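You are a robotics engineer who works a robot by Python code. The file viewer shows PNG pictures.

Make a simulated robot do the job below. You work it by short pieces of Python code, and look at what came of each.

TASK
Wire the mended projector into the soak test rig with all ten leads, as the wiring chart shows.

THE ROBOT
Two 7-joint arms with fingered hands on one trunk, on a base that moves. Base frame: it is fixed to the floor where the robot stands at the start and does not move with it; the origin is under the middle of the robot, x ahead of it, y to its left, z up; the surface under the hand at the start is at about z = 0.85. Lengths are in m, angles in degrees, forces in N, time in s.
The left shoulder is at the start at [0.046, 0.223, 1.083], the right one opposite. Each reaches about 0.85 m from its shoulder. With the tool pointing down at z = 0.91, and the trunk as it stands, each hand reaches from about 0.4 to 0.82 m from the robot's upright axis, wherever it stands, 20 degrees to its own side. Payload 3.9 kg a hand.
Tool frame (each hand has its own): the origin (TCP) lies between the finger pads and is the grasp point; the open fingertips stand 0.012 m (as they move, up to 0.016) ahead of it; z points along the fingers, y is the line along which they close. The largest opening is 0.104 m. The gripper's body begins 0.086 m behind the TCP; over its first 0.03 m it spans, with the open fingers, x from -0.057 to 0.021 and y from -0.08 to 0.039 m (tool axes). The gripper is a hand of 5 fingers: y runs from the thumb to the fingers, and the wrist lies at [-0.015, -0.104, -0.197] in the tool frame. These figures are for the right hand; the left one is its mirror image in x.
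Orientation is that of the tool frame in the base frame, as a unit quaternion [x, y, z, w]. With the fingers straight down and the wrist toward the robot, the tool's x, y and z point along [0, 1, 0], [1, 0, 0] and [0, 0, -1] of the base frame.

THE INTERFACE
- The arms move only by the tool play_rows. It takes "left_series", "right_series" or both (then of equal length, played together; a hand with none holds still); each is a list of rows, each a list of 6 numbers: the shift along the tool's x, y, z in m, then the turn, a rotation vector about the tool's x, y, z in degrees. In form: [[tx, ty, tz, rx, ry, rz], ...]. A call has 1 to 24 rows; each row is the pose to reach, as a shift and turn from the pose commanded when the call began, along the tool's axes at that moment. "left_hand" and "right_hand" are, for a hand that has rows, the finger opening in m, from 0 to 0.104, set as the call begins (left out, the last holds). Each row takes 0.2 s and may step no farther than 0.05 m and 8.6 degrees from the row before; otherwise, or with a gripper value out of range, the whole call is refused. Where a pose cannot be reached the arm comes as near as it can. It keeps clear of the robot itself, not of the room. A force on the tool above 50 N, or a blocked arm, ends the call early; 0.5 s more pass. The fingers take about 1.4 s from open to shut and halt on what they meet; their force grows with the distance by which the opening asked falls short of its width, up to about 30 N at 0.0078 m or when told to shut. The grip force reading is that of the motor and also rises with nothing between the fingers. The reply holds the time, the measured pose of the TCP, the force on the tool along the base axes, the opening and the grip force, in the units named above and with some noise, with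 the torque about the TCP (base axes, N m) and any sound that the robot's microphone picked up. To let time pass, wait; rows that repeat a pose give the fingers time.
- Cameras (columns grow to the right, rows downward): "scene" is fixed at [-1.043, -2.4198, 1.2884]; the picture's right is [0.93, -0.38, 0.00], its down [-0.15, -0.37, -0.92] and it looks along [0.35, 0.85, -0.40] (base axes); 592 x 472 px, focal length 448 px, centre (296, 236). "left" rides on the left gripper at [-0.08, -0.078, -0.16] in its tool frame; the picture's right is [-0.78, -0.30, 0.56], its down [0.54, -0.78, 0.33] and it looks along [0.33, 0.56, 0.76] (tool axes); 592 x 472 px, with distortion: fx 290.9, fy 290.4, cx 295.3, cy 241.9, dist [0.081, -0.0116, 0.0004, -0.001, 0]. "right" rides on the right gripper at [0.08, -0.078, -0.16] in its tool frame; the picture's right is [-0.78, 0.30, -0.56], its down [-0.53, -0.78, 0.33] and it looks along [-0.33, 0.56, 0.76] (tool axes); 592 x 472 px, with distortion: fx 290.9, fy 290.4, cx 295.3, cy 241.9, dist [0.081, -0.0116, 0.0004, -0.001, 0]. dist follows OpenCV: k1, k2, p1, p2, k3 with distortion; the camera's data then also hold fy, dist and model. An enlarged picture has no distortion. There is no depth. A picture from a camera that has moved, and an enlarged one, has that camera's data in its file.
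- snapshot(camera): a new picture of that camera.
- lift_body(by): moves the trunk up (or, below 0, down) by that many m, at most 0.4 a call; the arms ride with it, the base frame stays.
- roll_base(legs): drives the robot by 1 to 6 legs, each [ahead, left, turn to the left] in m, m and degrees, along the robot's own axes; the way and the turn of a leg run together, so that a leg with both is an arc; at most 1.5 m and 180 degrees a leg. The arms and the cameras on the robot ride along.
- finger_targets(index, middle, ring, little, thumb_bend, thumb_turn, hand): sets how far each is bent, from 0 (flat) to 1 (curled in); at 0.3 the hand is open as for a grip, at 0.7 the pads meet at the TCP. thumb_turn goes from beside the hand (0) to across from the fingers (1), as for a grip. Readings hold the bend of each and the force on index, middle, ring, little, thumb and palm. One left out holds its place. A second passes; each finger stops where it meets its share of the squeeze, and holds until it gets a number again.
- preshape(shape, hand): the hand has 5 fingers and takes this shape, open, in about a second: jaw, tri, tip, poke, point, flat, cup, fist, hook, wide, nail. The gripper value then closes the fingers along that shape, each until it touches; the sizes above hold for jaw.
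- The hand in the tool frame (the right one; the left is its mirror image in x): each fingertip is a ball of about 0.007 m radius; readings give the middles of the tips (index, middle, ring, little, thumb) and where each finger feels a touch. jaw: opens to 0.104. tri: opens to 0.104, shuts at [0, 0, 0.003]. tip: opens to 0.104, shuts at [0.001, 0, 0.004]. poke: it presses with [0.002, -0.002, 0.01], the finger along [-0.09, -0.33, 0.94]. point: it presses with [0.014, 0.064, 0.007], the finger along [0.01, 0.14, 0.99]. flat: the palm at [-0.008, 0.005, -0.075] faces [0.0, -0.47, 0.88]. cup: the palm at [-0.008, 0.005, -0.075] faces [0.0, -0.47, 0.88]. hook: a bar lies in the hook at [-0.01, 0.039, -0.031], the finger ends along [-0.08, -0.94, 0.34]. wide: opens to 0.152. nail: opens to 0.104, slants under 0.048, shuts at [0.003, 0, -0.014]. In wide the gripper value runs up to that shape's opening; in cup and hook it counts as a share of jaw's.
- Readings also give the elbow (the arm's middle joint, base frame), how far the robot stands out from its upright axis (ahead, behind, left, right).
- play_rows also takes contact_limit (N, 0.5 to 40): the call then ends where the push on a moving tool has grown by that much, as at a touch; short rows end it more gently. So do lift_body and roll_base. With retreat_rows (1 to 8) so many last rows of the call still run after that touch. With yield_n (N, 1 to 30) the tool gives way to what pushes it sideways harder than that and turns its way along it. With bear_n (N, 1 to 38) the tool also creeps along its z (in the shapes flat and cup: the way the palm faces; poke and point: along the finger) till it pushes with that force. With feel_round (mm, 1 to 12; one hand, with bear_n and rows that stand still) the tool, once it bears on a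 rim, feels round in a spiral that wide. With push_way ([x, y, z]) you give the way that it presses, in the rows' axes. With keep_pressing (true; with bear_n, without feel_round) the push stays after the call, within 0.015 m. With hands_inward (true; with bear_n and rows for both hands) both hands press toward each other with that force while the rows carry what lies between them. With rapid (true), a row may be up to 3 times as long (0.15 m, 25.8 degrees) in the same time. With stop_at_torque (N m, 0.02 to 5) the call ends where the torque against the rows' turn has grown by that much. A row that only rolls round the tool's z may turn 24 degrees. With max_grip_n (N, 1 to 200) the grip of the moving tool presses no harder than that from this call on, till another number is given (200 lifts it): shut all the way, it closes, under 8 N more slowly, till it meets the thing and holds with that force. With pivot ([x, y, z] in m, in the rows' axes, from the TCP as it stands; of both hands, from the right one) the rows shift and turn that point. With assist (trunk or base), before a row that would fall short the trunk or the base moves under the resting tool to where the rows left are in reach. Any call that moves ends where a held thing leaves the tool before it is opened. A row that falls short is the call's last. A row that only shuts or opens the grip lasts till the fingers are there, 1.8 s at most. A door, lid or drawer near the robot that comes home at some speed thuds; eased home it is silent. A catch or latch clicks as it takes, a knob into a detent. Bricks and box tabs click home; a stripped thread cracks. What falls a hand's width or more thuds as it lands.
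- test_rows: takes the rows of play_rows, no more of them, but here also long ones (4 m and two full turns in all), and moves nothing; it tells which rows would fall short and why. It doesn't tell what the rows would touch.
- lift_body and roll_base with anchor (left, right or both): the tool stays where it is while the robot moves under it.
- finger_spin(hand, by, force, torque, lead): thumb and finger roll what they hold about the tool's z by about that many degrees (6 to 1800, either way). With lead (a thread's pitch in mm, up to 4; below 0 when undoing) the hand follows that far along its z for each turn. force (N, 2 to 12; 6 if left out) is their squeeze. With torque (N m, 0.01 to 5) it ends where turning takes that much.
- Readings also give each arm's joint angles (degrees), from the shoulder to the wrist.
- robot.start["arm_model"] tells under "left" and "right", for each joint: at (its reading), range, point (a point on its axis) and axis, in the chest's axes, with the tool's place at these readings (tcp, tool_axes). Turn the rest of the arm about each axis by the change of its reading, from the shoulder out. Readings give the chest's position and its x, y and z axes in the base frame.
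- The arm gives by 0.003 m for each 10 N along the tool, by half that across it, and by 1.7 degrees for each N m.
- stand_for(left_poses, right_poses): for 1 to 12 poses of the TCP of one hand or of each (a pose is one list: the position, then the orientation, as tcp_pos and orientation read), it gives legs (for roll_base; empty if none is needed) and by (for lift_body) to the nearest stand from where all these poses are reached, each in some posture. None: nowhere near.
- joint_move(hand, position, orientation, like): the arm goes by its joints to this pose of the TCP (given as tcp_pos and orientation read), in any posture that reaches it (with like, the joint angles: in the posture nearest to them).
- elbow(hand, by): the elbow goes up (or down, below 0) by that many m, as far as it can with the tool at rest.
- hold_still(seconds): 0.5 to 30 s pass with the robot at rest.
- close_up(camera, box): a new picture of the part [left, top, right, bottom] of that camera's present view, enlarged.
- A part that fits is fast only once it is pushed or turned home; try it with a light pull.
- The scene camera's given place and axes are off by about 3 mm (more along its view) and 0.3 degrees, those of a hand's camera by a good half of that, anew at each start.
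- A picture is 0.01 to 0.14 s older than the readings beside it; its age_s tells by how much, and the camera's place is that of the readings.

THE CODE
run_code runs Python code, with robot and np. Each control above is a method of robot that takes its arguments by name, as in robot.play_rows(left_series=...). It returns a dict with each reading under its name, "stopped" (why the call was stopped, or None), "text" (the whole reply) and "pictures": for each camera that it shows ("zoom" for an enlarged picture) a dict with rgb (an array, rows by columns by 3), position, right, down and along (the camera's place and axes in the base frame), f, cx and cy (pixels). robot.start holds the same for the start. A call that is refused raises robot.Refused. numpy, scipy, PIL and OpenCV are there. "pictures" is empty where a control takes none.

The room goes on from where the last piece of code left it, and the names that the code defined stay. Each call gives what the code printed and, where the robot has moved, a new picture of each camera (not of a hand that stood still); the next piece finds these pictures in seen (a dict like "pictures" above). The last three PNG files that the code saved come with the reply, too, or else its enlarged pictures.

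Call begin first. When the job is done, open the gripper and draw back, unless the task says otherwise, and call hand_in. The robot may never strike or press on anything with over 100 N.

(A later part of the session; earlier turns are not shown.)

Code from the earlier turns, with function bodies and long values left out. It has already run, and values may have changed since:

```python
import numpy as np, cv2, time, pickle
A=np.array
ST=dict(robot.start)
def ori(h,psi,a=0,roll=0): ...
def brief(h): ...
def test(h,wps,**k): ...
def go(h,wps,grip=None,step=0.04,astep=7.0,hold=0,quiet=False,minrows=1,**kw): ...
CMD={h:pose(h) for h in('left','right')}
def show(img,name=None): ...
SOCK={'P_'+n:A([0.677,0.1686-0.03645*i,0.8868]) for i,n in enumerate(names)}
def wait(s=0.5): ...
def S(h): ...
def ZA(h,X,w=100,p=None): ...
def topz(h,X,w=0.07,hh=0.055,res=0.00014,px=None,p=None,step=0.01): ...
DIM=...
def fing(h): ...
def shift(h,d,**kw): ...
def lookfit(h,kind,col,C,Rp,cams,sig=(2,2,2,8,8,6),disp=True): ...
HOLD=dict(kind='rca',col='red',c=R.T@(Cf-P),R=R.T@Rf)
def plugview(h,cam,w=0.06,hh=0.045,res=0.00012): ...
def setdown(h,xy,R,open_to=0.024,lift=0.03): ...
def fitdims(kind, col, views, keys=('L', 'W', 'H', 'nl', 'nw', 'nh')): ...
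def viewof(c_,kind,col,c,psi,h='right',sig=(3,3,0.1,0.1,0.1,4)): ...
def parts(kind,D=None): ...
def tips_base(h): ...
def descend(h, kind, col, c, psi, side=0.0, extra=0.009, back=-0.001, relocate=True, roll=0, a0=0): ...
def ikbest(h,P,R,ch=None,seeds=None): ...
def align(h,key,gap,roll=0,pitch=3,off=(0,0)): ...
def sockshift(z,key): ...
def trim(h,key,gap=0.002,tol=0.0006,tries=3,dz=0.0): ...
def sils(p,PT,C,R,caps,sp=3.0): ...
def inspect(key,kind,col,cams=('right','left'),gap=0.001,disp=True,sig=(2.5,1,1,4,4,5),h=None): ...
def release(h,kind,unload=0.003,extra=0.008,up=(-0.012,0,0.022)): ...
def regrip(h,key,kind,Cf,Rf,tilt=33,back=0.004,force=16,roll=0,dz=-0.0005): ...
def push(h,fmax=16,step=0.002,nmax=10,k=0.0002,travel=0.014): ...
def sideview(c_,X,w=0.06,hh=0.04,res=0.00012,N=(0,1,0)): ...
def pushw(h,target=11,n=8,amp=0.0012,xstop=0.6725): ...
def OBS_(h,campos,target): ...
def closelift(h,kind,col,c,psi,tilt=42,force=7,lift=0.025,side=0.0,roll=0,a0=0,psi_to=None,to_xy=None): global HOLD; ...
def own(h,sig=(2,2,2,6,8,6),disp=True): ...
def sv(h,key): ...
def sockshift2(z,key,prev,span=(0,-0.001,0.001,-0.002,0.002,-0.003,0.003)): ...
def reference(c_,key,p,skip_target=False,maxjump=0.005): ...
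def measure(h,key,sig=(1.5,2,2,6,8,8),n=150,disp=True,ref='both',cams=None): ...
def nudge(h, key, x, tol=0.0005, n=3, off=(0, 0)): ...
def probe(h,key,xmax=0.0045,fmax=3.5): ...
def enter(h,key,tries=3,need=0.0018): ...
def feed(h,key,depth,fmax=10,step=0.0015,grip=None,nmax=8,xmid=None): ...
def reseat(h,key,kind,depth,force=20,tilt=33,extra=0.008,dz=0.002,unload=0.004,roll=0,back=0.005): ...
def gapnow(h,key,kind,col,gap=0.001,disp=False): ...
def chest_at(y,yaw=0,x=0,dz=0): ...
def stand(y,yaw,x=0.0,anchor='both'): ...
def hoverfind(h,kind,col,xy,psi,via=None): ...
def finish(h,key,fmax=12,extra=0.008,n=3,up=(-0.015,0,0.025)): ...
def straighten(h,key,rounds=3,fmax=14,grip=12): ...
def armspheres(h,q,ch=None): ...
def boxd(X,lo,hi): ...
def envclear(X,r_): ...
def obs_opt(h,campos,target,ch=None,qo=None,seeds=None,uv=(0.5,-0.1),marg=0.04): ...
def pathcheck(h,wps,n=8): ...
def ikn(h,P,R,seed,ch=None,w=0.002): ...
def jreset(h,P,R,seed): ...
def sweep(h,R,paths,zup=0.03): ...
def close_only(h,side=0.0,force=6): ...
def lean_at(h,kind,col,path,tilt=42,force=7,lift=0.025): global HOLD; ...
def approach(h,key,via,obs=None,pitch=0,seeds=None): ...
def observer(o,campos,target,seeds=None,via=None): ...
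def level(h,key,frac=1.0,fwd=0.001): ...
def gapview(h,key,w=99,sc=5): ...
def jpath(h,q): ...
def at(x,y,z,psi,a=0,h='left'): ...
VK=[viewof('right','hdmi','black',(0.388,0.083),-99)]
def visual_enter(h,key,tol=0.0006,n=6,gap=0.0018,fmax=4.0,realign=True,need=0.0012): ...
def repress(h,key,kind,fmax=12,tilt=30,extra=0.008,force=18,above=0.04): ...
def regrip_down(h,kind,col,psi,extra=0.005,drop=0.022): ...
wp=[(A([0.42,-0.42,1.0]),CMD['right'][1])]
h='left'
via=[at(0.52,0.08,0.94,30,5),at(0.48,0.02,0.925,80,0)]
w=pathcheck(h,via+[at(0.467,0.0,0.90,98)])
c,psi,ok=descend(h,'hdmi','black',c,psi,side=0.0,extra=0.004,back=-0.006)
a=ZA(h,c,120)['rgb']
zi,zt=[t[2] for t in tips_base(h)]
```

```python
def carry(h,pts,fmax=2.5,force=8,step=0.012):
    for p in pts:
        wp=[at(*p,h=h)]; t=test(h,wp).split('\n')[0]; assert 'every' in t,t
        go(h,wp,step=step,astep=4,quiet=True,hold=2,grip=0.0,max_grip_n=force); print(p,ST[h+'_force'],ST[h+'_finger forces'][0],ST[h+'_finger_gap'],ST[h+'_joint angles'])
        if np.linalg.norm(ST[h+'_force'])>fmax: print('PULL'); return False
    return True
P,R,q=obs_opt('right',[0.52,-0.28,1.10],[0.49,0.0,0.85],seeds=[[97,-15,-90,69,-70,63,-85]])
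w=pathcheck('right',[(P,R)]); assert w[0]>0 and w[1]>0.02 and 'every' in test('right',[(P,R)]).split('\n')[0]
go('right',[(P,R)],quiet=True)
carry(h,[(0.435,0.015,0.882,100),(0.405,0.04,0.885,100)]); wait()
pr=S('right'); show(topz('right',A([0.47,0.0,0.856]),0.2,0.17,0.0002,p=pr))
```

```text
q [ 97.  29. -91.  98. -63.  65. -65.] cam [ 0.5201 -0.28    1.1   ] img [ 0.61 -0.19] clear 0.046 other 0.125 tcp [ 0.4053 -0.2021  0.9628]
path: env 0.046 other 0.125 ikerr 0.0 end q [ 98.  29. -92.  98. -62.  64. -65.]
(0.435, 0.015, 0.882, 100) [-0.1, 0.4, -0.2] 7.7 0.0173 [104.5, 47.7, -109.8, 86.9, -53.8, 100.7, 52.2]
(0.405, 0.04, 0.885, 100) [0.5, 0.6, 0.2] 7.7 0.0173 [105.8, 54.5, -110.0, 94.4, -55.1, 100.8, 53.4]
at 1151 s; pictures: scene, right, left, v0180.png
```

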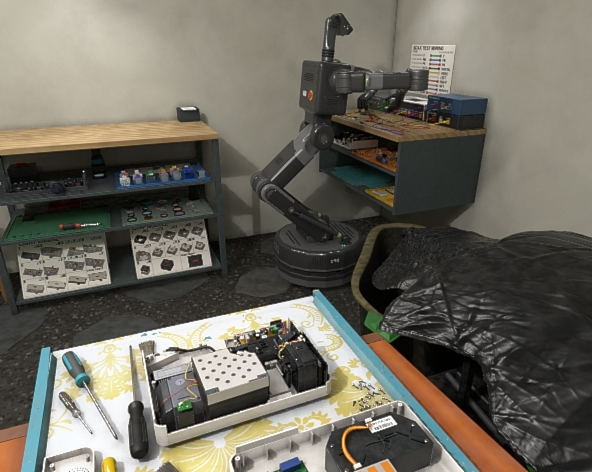

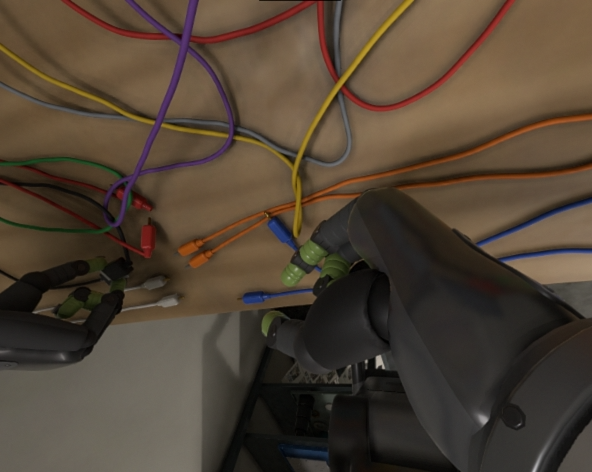

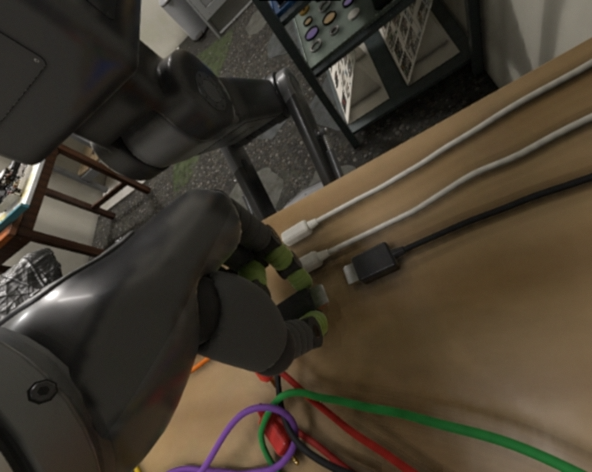

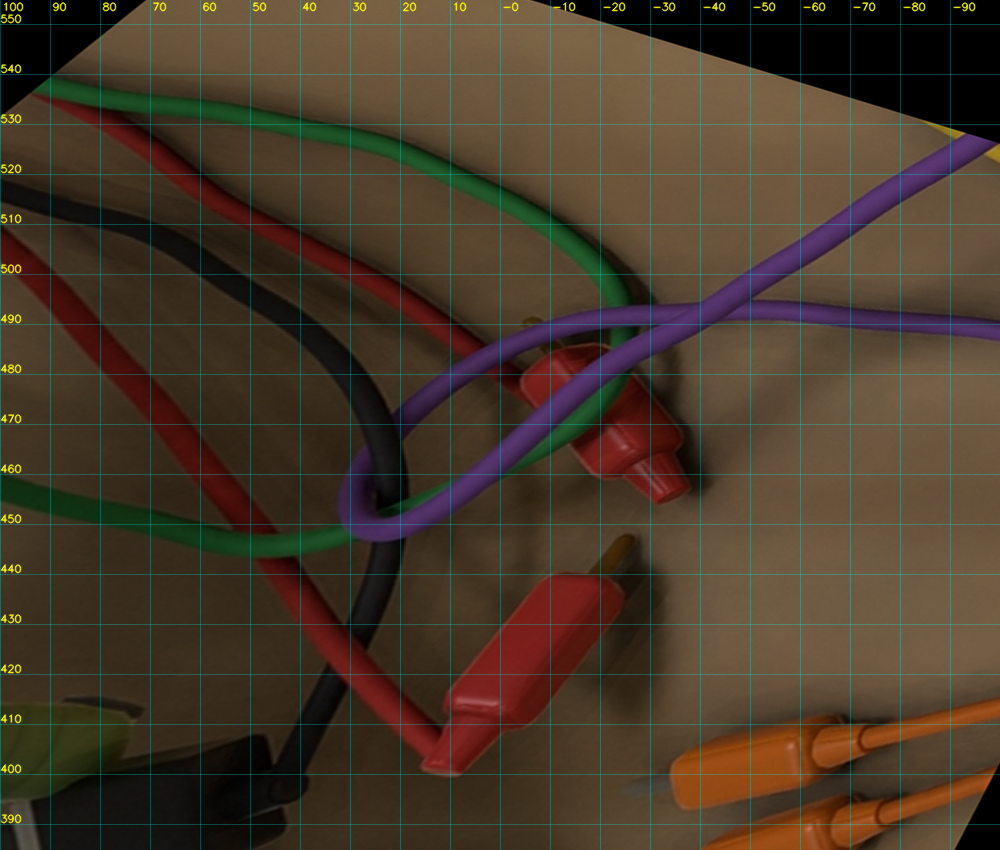

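```python
ims=[]
for p in [(0.405,-0.01,0.895,100),(0.425,-0.055,0.905,100)]:
    carry(h,[p]); pr=S('right'); ims.append(ZA('right',A([0.455,-0.005,0.865]),170,pr)['rgb'])
show(np.hstack(ims))
```

```text
(0.405, -0.01, 0.895, 100) [-0.5, -1.1, 0.0] 7.7 0.0173 [105.5, 48.8, -107.9, 95.4, -52.3, 98.4, 59.6]
(0.425, -0.055, 0.905, 100) [-0.3, 0.6, -0.1] 7.5 0.0173 [107.3, 40.5, -108.2, 89.8, -48.4, 97.6, 61.6]
at 1154 s; pictures: scene, left, v0181.png
```

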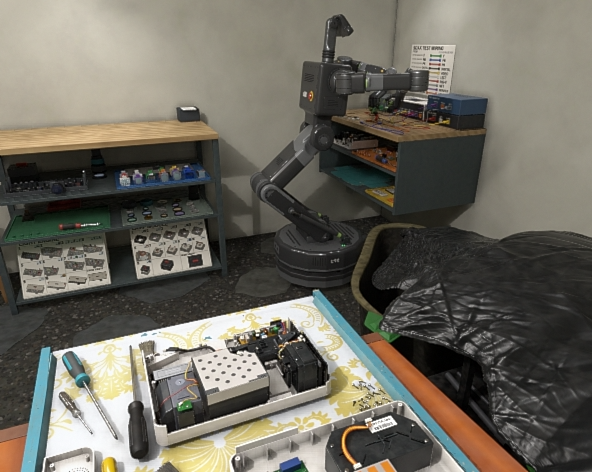

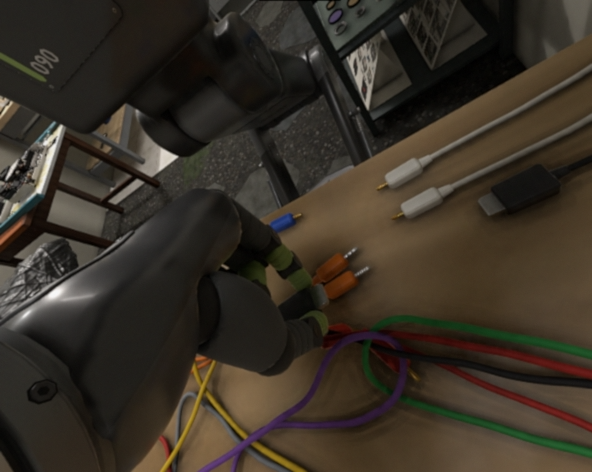

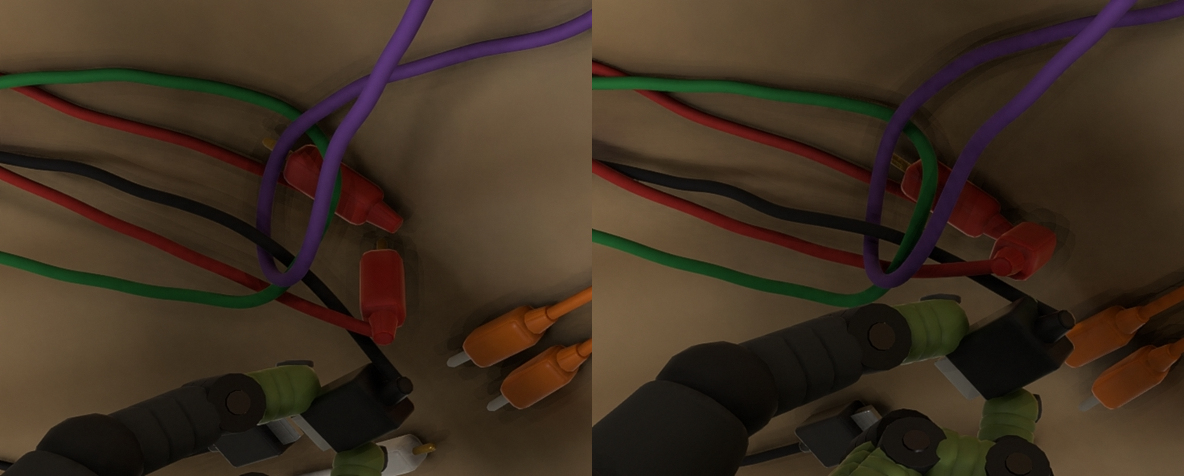

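```python
ims=[]
carry(h,[(0.41,0.0,0.895,100),(0.41,0.06,0.885,100)]); pr=S('right'); ims.append(ZA('right',A([0.455,0.02,0.865]),170,pr)['rgb'])
carry(h,[(0.42,0.12,0.88,95)]); pr=S('right'); ims.append(ZA('right',A([0.455,0.04,0.865]),170,pr)['rgb'])
show(np.hstack(ims))
```

```text
(0.41, 0.0, 0.895, 100) [0.3, -0.5, -0.7] 7.7 0.0173 [107.2, 49.4, -109.3, 94.5, -51.8, 99.3, 57.9]
(0.41, 0.06, 0.885, 100) [1.0, -0.2, 0.5] 7.7 0.0173 [106.4, 56.1, -110.7, 92.8, -56.0, 102.5, 50.5]
(0.42, 0.12, 0.88, 95) [0.8, -0.1, -0.9] 7.6 0.0173 [105.6, 59.4, -111.0, 87.2, -61.6, 108.3, 37.8]
at 1160 s; pictures: scene, left, v0182.png
```

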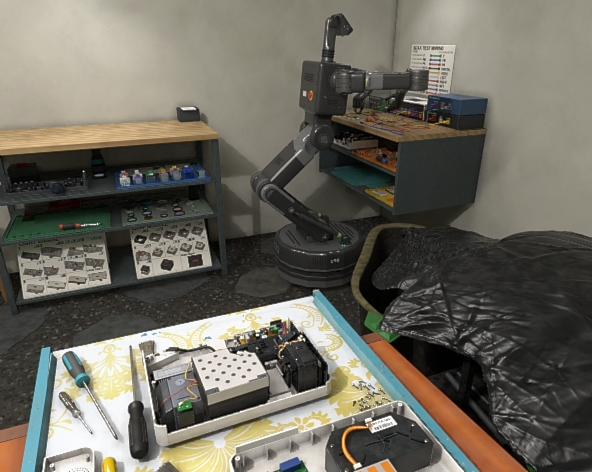

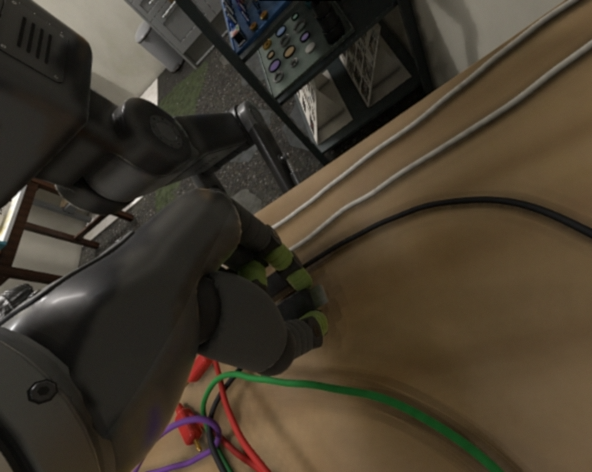

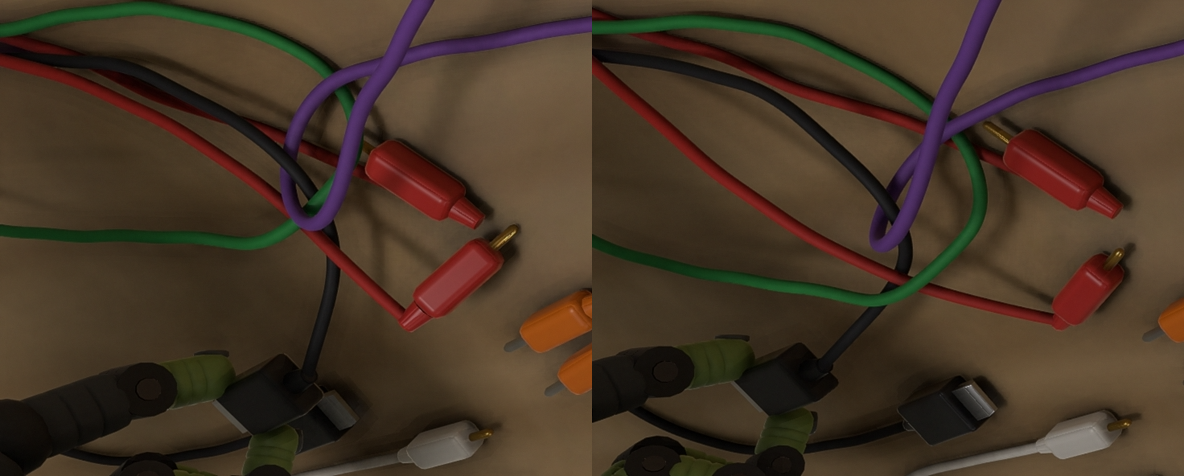

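```python
r=shift(h,[0,0,-0.022],step=0.003,contact_limit=2.0,quiet=True); print(bool(r['stopped']),tips_base(h))
r=shift(h,[0,0,-0.004],step=0.002,contact_limit=2.0,quiet=True); print(bool(r['stopped']),tips_base(h))
shift(h,[0,0,0.0005],grip=0.028,hold=3,quiet=True); shift(h,[0,0,0.04],step=0.01,quiet=True)
go(h,[at(0.45,0.17,0.93,60)],quiet=True); wait(1.0)
pr=S('right'); show(topz('right',A([0.46,0.04,0.856]),0.22,0.17,0.0002,p=pr))
```

```text
False (array([0.4033, 0.1181, 0.857 ]), array([0.4345, 0.1198, 0.8577]))
True (array([0.4034, 0.1176, 0.8568]), array([0.4346, 0.1193, 0.8575]))
at 1169 s; pictures: scene, left, v0183.png
```

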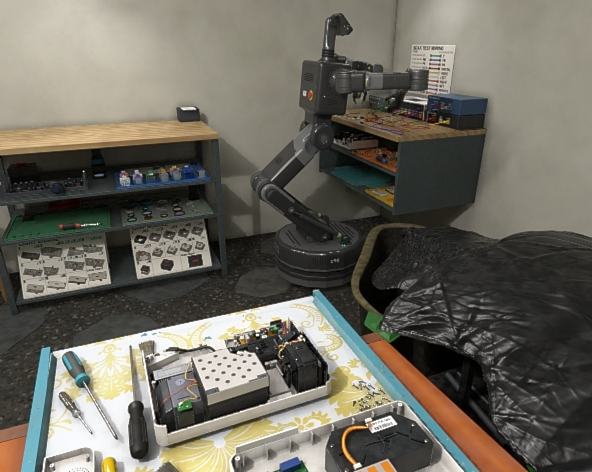

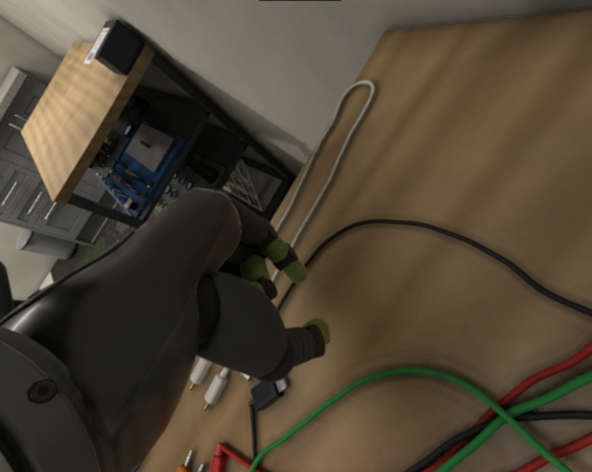

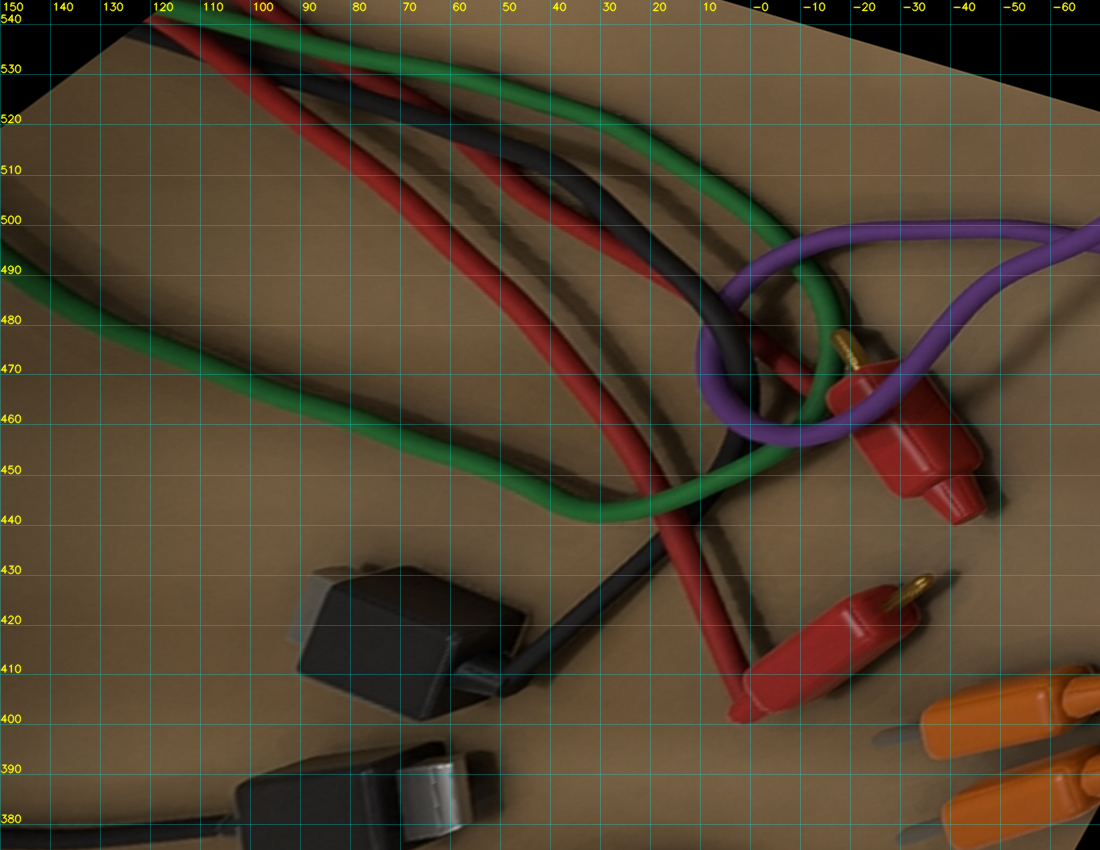

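```python
via=[at(0.44,0.08,0.93,0),at(0.42,0.01,0.925,-45)]
w=pathcheck(h,via+[at(0.415,-0.013,0.89,-58)]); assert w[1]>0.01
c,psi=hoverfind(h,'rca','red',(0.415,-0.013),-58,via=via)
```

```text
path: env -0.006 other 0.063 ikerr 0.0 end q [ 122.   51. -126.  136. -122.   87.  -57.]
left P=[ 0.4135 -0.0112  0.8934] F=[-0.1, 0.3, 0.2] gap=0.0208 gf=0.0 q=[122.5, 52.9, -125.4, 138.2, -121.8, 88.6, -56.6]
plug at [ 0.4162 -0.0184  0.8563] [-53.9   0.3   2. ] 67.6
at 1174 s; pictures: scene, left, v0184.png
```

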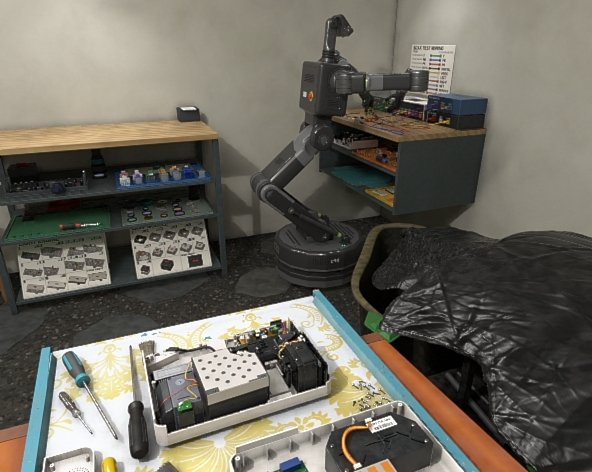

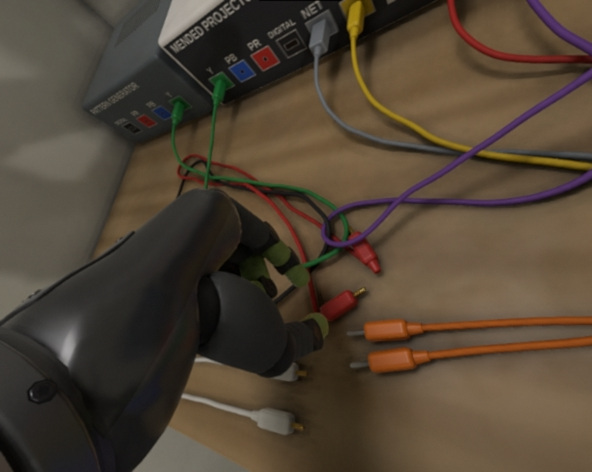

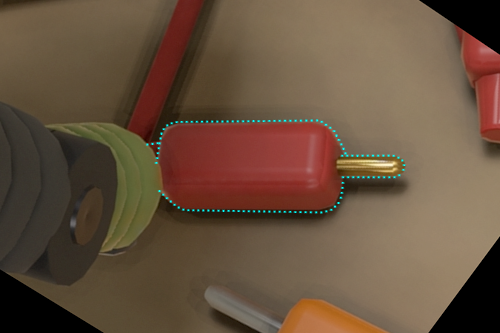

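```python
c,psi,ok=descend(h,'rca','red',c,psi,side=0.001,extra=0.005,back=0.003); print(ok); fing(h)
assert ok
close_only(h,side=0.001,force=7)
carry(h,[(0.415,0.03,0.895,-54),(0.425,0.10,0.895,-50),(0.44,0.17,0.89,-40)],force=7); wait()
pr=S('right'); show(ZA('right',A([0.47,0.06,0.865]),200,pr)['rgb'])
```

```text
plug at [ 0.4161 -0.0191  0.8569] [-53.6   0.3   0.3] 53.7
down: index z 0.8591 thumb z 0.8595 [None, None, None, None, [-0.0029, -0.0195, 0.0121]] xy err [-0.6591 -0.5609]
True
tips tool [0.     0.0144 0.0037] [ 0.     -0.0152  0.0033] base [ 0.4274 -0.0064  0.8591] [ 0.4036 -0.0239  0.8595]
touch [None, None, None, None, [-0.0029, -0.0195, 0.0121]] ff [0.0, 0.1, 0.0, 0.1, 0.7, 0.1] gap 0.0179 F [0.1, 0.6, 1.3]
tips tool [-0.0011  0.0086  0.0044] [ 0.0001 -0.0139  0.0029] base [ 0.4222 -0.0101  0.8578] [ 0.4034 -0.0225  0.8593]
touch [[-0.0024, 0.0054, 0.0066], None, None, None, [-0.0003, -0.0081, 0.0029]] ff [6.8, 0.0, 0.0, 0.0, 4.9, 0.1] gap 0.0067 F [1.4, 1.1, 0.5]
tips tool [-0.0015  0.0089  0.0047] [-0.0005 -0.0127  0.003 ] base [ 0.4223 -0.0104  0.8808] [ 0.4044 -0.0224  0.8825]
touch [[-0.0003, 0.0039, 0.0052], None, None, None, [-0.0004, -0.008, 0.0035]] ff [7.4, 0.0, 0.1, 0.1, 7.2, 0.0] gap 0.0037 F [-0.8, 0.0, -0.1]
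(0.415, 0.03, 0.895, -54) [-0.5, -0.1, 0.0] 7.2 0.0037 [123.7, 62.1, -124.4, 137.2, -121.8, 90.4, -63.7]
(0.425, 0.1, 0.895, -50) [0.1, 0.2, 0.1] 7.1 0.0037 [124.7, 75.6, -123.6, 134.0, -124.9, 90.1, -76.1]
(0.44, 0.17, 0.89, -40) [0.2, -0.3, 0.4] 7.2 0.0037 [123.5, 82.0, -122.5, 125.6, -126.5, 89.9, -80.4]
at 1187 s; pictures: scene, left, v0185.png
```

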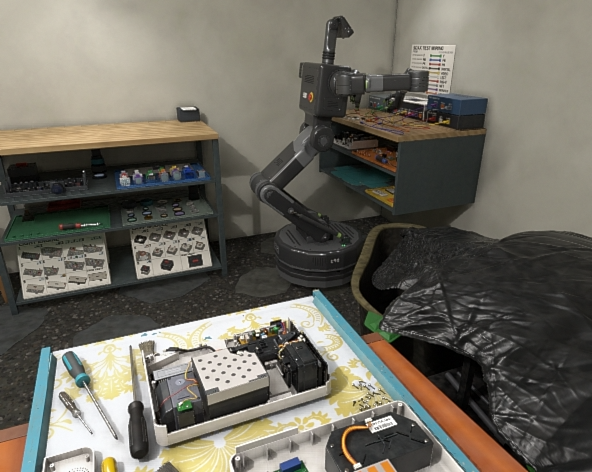

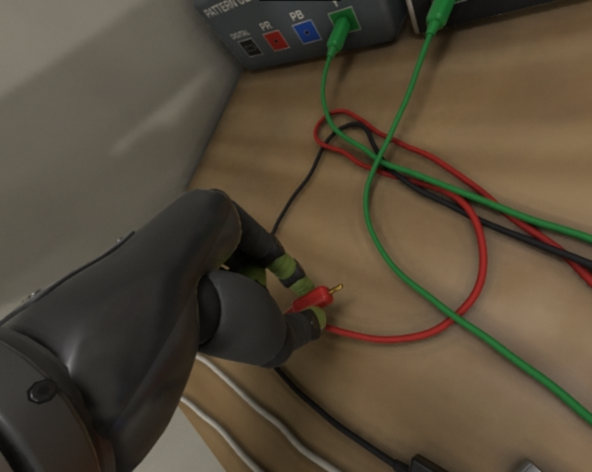

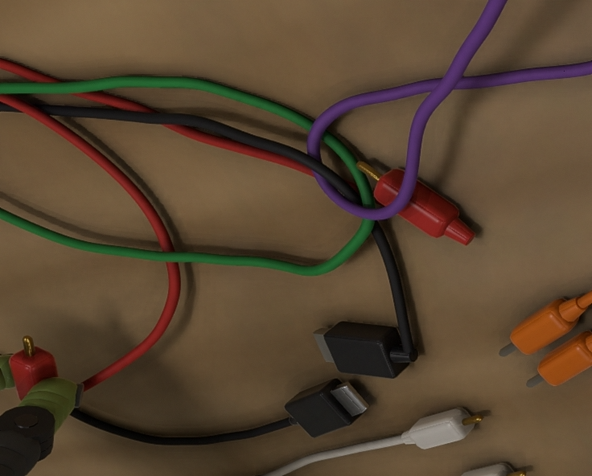

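```python
carry(h,[(0.46,0.26,0.89,-25),(0.50,0.35,0.885,-5),(0.56,0.38,0.885,10)],force=7); wait(); print(ST['left_elbow'])
pr=S('right'); show(ZA('right',A([0.52,0.22,0.865]),200,pr)['rgb'])
```

```text
(0.46, 0.26, 0.89, -25) [0.4, -0.3, -0.1] 7.7 0.006 [121.4, 84.0, -120.0, 111.3, -126.2, 90.1, -82.0]
(0.5, 0.35, 0.885, -5) [0.4, 0.7, -0.9] 7.3 0.0055 [116.1, 75.9, -118.4, 85.7, -121.2, 88.4, -78.9]
(0.56, 0.38, 0.885, 10) [0.3, 0.4, -0.4] 7.3 0.0052 [108.2, 58.1, -118.7, 54.6, -111.2, 86.3, -77.2]
[0.2636, 0.2432, 1.1388]
at 1194 s; pictures: scene, left, v0186.png
```

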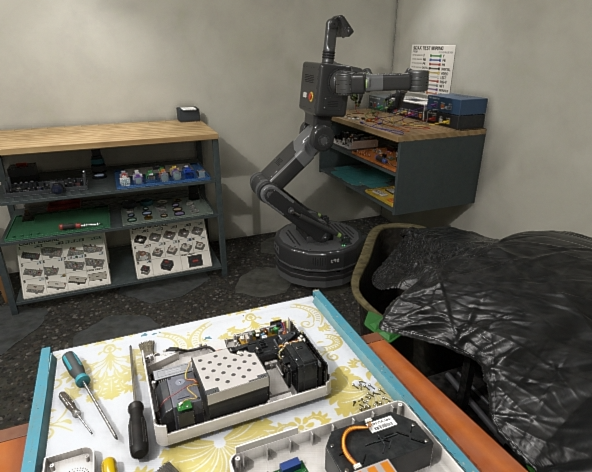

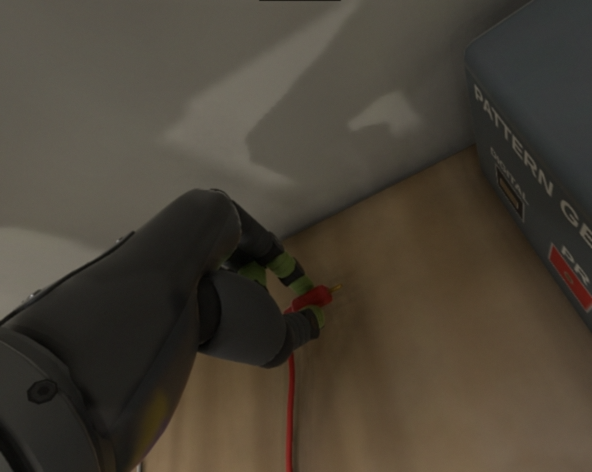

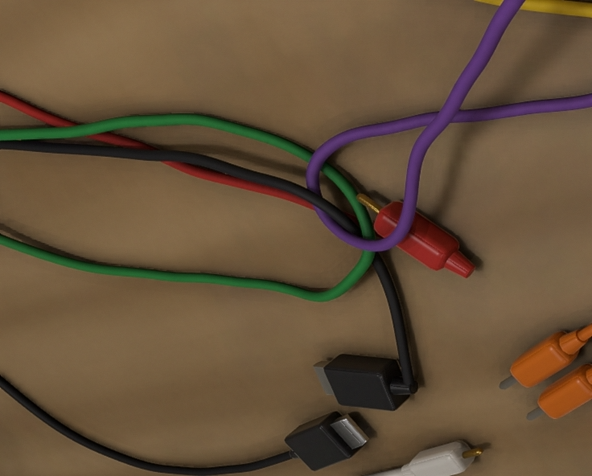

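```python
key='G_PR'
P,R,q=obs_opt('right',[0.55,-0.06,1.02],SOCK[key]+[-0.02,0,0],qo=A([102,65,-114,70,-128,60,-58.]),seeds=[[85.6, -15.3, -86.7, 68.0, -64.6, 42.7, -57.4]])
w=pathcheck('right',[(P,R)]); assert w[0]>0 and w[1]>0.02 and 'every' in test('right',[(P,R)]).split('\n')[0]
go('right',[(P,R)],quiet=True,hold=1)
lean_at(h,'rca','red',[((0.585,0.372,0.88),0)],tilt=44,force=9); wait(); own(h); print(brief(h),ST['left_elbow'])
```

```text
q [ 85. -13. -90.  62. -62.  31. -49.] cam [ 0.55   -0.0602  1.0201] img [ 0.67 -0.31] clear 0.025 other 0.085 tcp [0.464  0.1061 0.965 ]
path: env 0.025 other 0.127 ikerr 0.0 end q [ 84. -13. -89.  62. -63.  32. -48.]
left P=[0.585  0.3736 0.8748] F=[0.5, 0.0, -0.1] gap=0.0042 gf=7.2 q=[106.0, 56.5, -117.9, 53.1, -111.5, 79.7, -83.9]
tips tool [-0.0002  0.0098  0.0052] [ 0.     -0.0128  0.0031] base [0.5852 0.3834 0.8696] [0.585  0.3608 0.8717]
touch [[-0.0007, 0.0052, 0.0054], None, None, None, [0.0, -0.0063, 0.0027]] ff [7.4, 0.0, 0.0, 0.0, 7.3, 0.0] gap 0.0042 F [0.5, 0.0, -0.1]
down (array([0.5848, 0.3868, 0.8579]), array([0.5848, 0.3642, 0.86  ]))
after lean F [-0.7, 0.8, 2.1] [4.7, 0.1, 0.1, 0.0, 4.6, 0.1]
tips tool [-0.001   0.009   0.0048] [-0.0001 -0.0124  0.0033] base [0.5862 0.3835 0.8858] [0.5844 0.3621 0.8861]
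touch [[-0.0012, 0.0051, 0.0035], None, None, None, [0.0001, -0.0066, 0.0027]] ff [8.8, 0.0, 0.0, 0.0, 8.9, 0.0] gap 0.0049 F [1.2, -0.9, -0.2]
in hand: pinch in plug frame mm [-1.4  0.8  1.9] ypr [-1.2 20.5 10.2] rel tilt 23.3 51.5
left P=[0.5823 0.3744 0.8884] F=[0.6, -0.4, 0.2] gap=0.0049 gf=8.9 q=[103.5, 82.7, -113.7, 90.4, -147.7, 56.2, -35.9] [0.1442, 0.3084, 1.1068]
at 1204 s; pictures: scene, right, left, v0187.png
```

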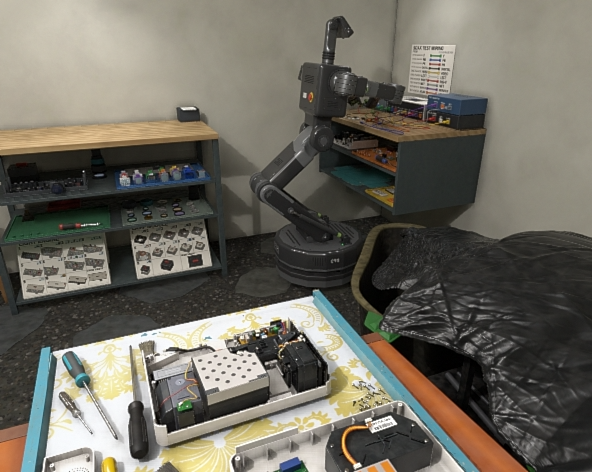

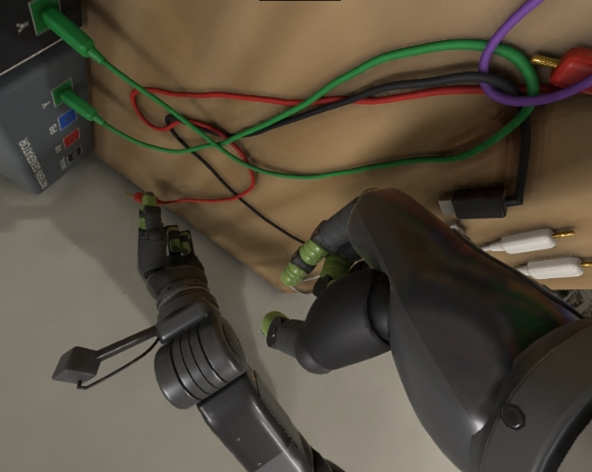

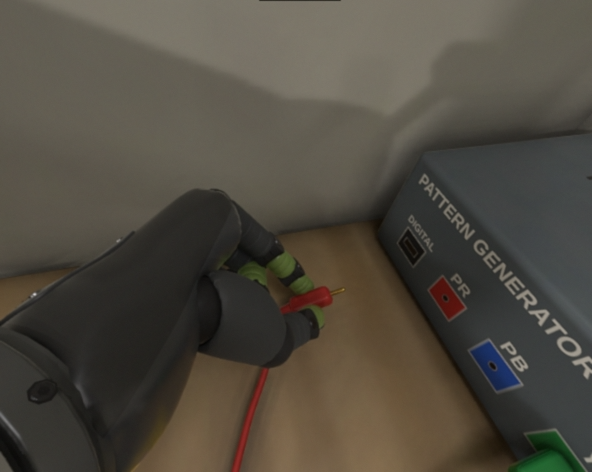

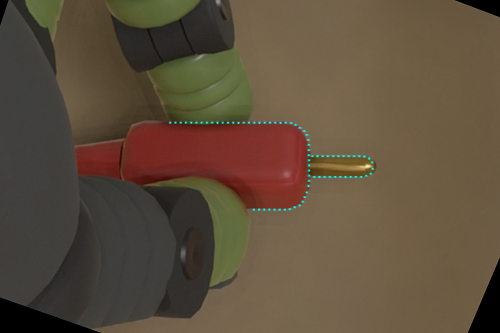

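```python
approach(h,key,via=[(SOCK[key]+[-0.04,0.006,0.004],0)],obs=None,pitch=2)
print(visual_enter(h,key,realign=False))
```

```text
left P=[0.6359 0.352  0.8888] F=[-0.1, -0.6, -0.4] gap=0.0048 gf=9.2 q=[107.4, 62.8, -114.5, 61.2, -111.1, 64.3, -68.5]
tips tool [-0.001   0.009   0.0048] [-0.0001 -0.0124  0.0033] base [0.6386 0.3603 0.8834] [0.6374 0.3393 0.8879]
touch [[-0.0011, 0.0051, 0.0043], None, None, None, [-0.0001, -0.007, 0.0023]] ff [8.7, 0.0, 0.0, 0.1, 8.7, 0.0] gap 0.0048 F [-0.1, -0.6, -0.4]
tip-sock [-19.25  -4.     2.48] ypr [ -1.2   7.4 -13.3] score 104 moved [ 1.   0.3 -1.5] shifts [[0.6, -0.9, -0.1], [-0.2, -0.6, -2.1]]
servo err mm [ 2.25 -1.02  1.05] F [0.0, 1.0, -0.8]
left keeps old shift
tip-sock [-7.53 -0.23  1.45] ypr [ -0.    2.  -14.6] score 103 moved [-0.6  1.1  0.2] shifts [[0.6, -0.9, -0.1], [-0.3, -0.6, -2.1]]
left keeps old shift
tip-sock [-7.57 -0.26  1.5 ] ypr [  0.    2.1 -15.7] score 104 moved [-0.  -0.1  0. ] shifts [[0.6, -0.9, -0.1], [-0.3, -0.6, -2.1]]
left keeps old shift
tip-sock [-1.21  0.29  0.59] ypr [ -0.1   2.7 -17.9] score 94 moved [ 1.1  0.1 -0.1] shifts [[0.6, -0.9, -0.1], [-0.2, -0.7, -2.2]]
  probe [-0.1  1.  -0.8] F [0.4 0.1 0.6]
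  probe [1.7 0.9 1. ] F [-0.9  0.5 -0.7]
  probe [3.2 2.2 0.8] F [-1.1  0.6 -0.2]
  probe [5.5 0.8 0.9] F [-2.1  0.9 -0.4]
left keeps old shift
tip-sock [ 3.32 -0.3   0.19] ypr [ -0.4   2.3 -16.7] score 77 moved [-2.2 -1.  -0.5] shifts [[0.6, -0.9, -0.1], [-0.3, -0.6, -2.1]]
True
at 1220 s; pictures: scene, left, v0188.png, v0189.png
```

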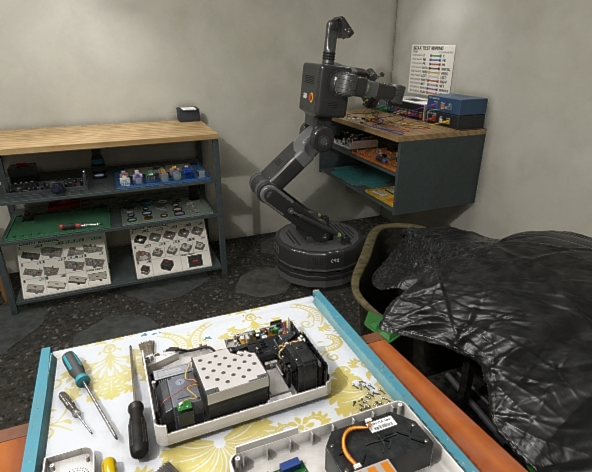

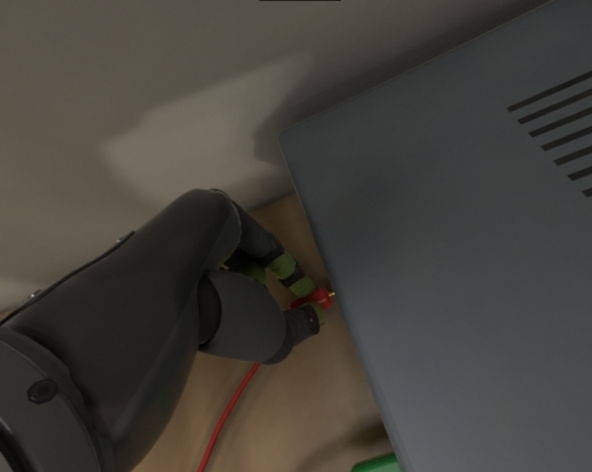

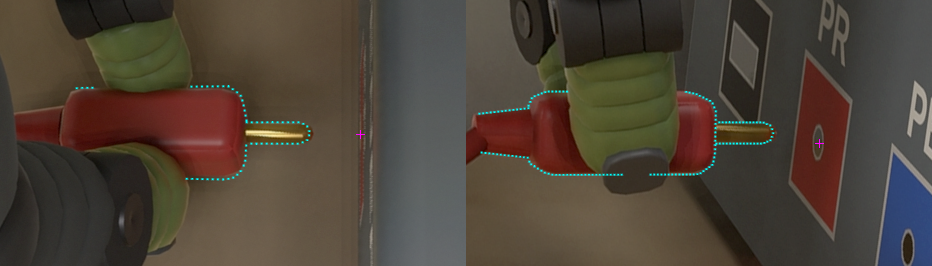

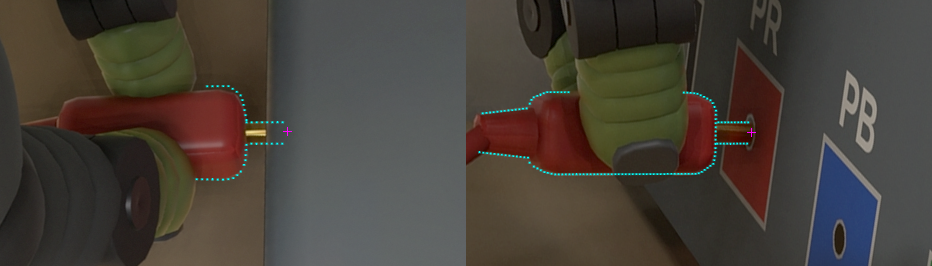

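```python
feed(h,key,0.0115,grip=11,fmax=11); measure(h,key,sig=(2,1,1,3,4,4),disp=False)
ok=straighten(h,key,rounds=2); print(ok); show(HOLD['img'])
```

```text
feed [ 1.8  0.5 -0.8] F [-0.5  0.7 -0.1] ff 11.0 [] 
  feed [3.4 1.9 0.2] F [-3.7  2.5  0.2] ff 10.1 [] 
  feed [ 3.4  0.2 -0.2] F [-5.4  2.  -0.9] ff 10.6 [] 
  feed [ 5.3  1.7 -0.2] F [-7.1  1.8 -0.1] ff 10.8 [] 
  feed [6.  2.5 0.5] F [-8.7  1.8  1.5] ff 10.4 [] 
  feed [ 6.6  1.9 -0.5] F [-10.5   1.7   0.4] ff 10.8 [] 
  feed [10.3  0.7 -0. ] F [-7.1  0.1  0.1] ff 11.2 [] 
  feed [11.3  1.3  1.2] F [-9.6  2.8  0.6] ff 11.1 [] 
left keeps old shift
tip-sock [10.58  1.09 -0.3 ] ypr [ -2.2   0.6 -17.2] score 39 moved [-0.7  0.5 -1. ] shifts [[0.6, -0.9, -0.1], [-0.2, -0.6, -2.2]]
True
at 1227 s; pictures: scene, left, v0190.png
```

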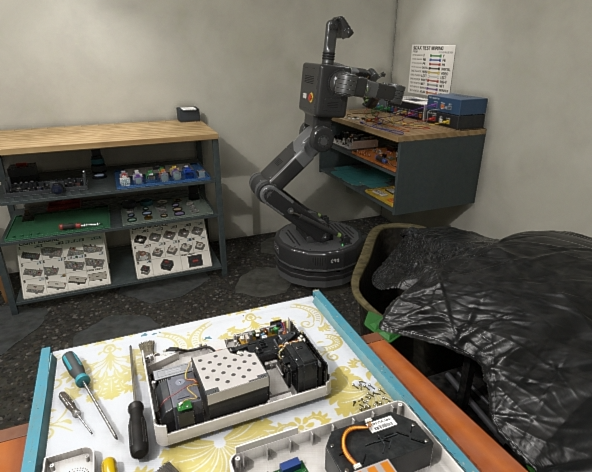

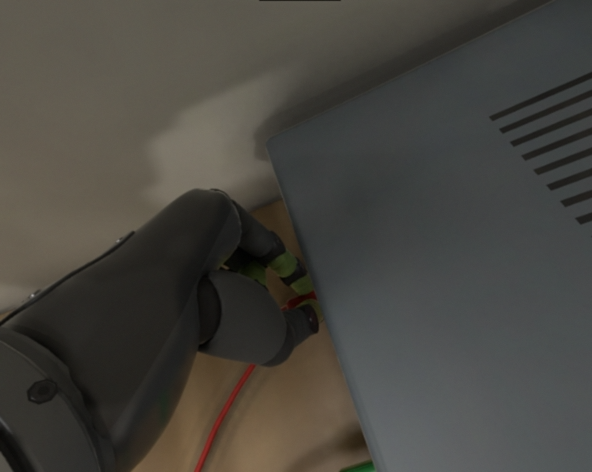

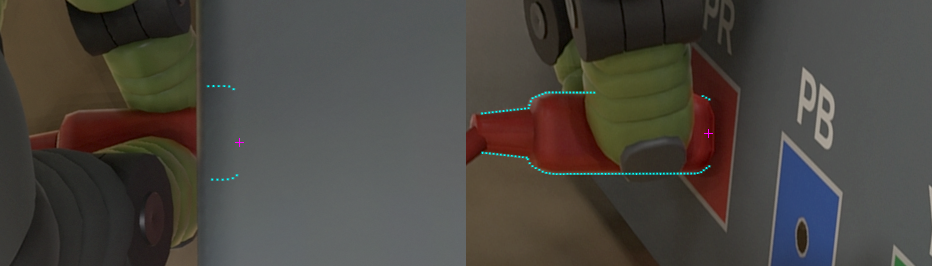

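```python
finish(h,key,fmax=11)
go(h,[(A([0.654,0.335,0.925]),ori(h,0,21))],astep=4,quiet=True,hold=1); wait()
show(np.hstack([gapview('left',k,sc=3) for k in ('G_PR','G_Y')]))
```

```text
press [-10.8, 0.9, -0.2]
  press [-11.2, 1.0, -0.2]
F before opening [-2.6, 3.5, 0.2]
left keeps old shift
G_PR front-sock mm [-0.01  0.1  -0.69] [ 1.7 -1.3 -3.5] 108 shifts [[0.6, -0.9, -0.1], [-0.3, -0.6, -2.1]]
G_PR cam [0.6713 0.2548 1.0988] px/mm in crop 22.1
G_Y cam [0.6713 0.2548 1.0988] px/mm in crop 24.8
at 1236 s; pictures: scene, left, v0191.png, v0192.png
```

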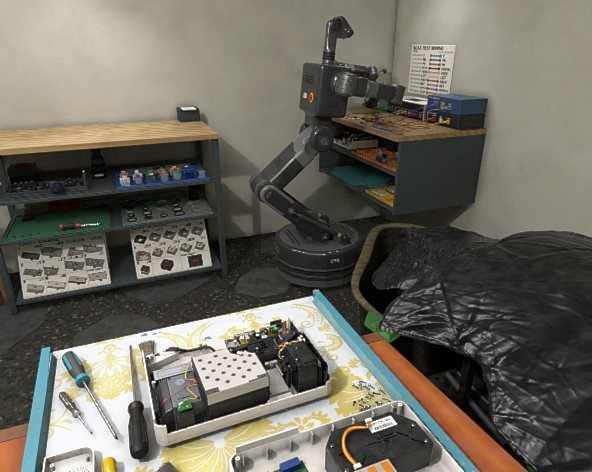

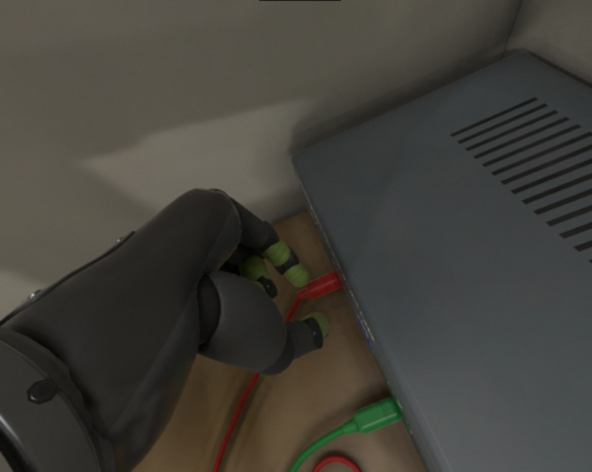

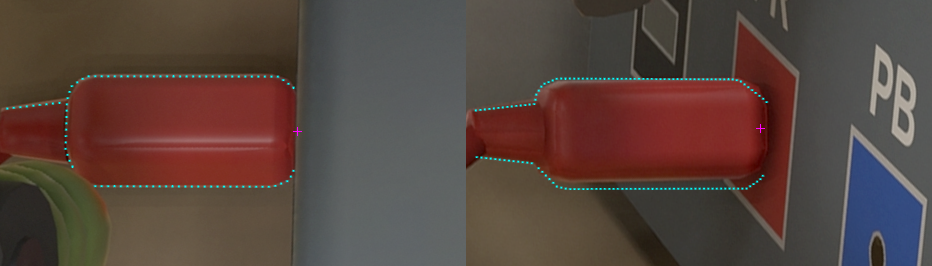

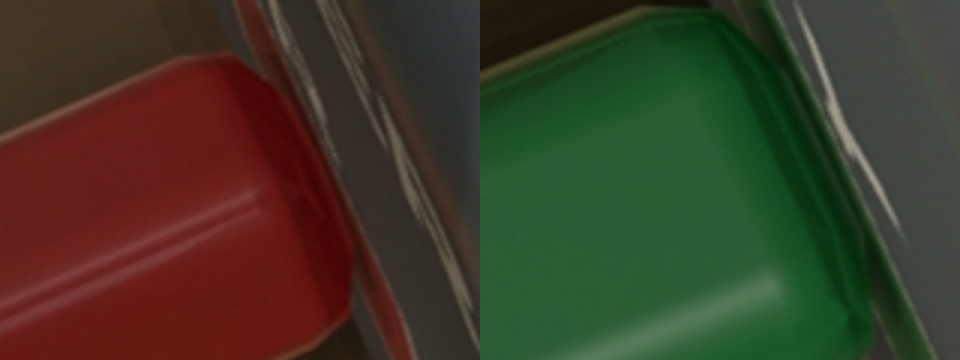

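```python
P,R,q=obs_opt('right',[0.52,-0.28,1.10],[0.47,0.03,0.85],seeds=[[97,29,-91,98,-63,65,-65]])
w=pathcheck('right',[(P,R)]); assert w[0]>0 and w[1]>0.02 and 'every' in test('right',[(P,R)]).split('\n')[0]
go('right',[(P,R)],quiet=True)
wp=[at(0.60,0.31,0.94,0,15),at(0.50,0.18,0.93,30,0),at(0.425,0.06,0.90,75,0)]
w=pathcheck(h,wp); assert 'every' in test(h,wp).split('\n')[0]
go(h,wp,hold=1,grip=0.025); wait(); pl=S('left')
show(topz('left',A([0.41,0.07,0.860]),0.10,0.10,0.00014,p=pl))
```

```text
q [ 99.  28. -91. 102. -62.  54. -45.] cam [ 0.5201 -0.2799  1.1   ] img [ 0.39 -0.1 ] clear 0.066 other 0.303 tcp [ 0.4165 -0.1578  0.9884]
path: env 0.032 other 0.130 ikerr 0.0 end q [100.  28. -91. 102. -61.  53. -46.]
path: env -0.024 other 0.118 ikerr 0.0 end q [ 116.   48. -120.   92.  -59.  108.   29.]
left P=[0.425  0.0595 0.9006] F=[0.7, -1.2, -0.4] gap=0.0237 gf=0.1 q=[111.1, 49.7, -113.2, 92.8, -62.3, 110.7, 31.2]
at 1242 s; pictures: scene, right, left, v0193.png
```

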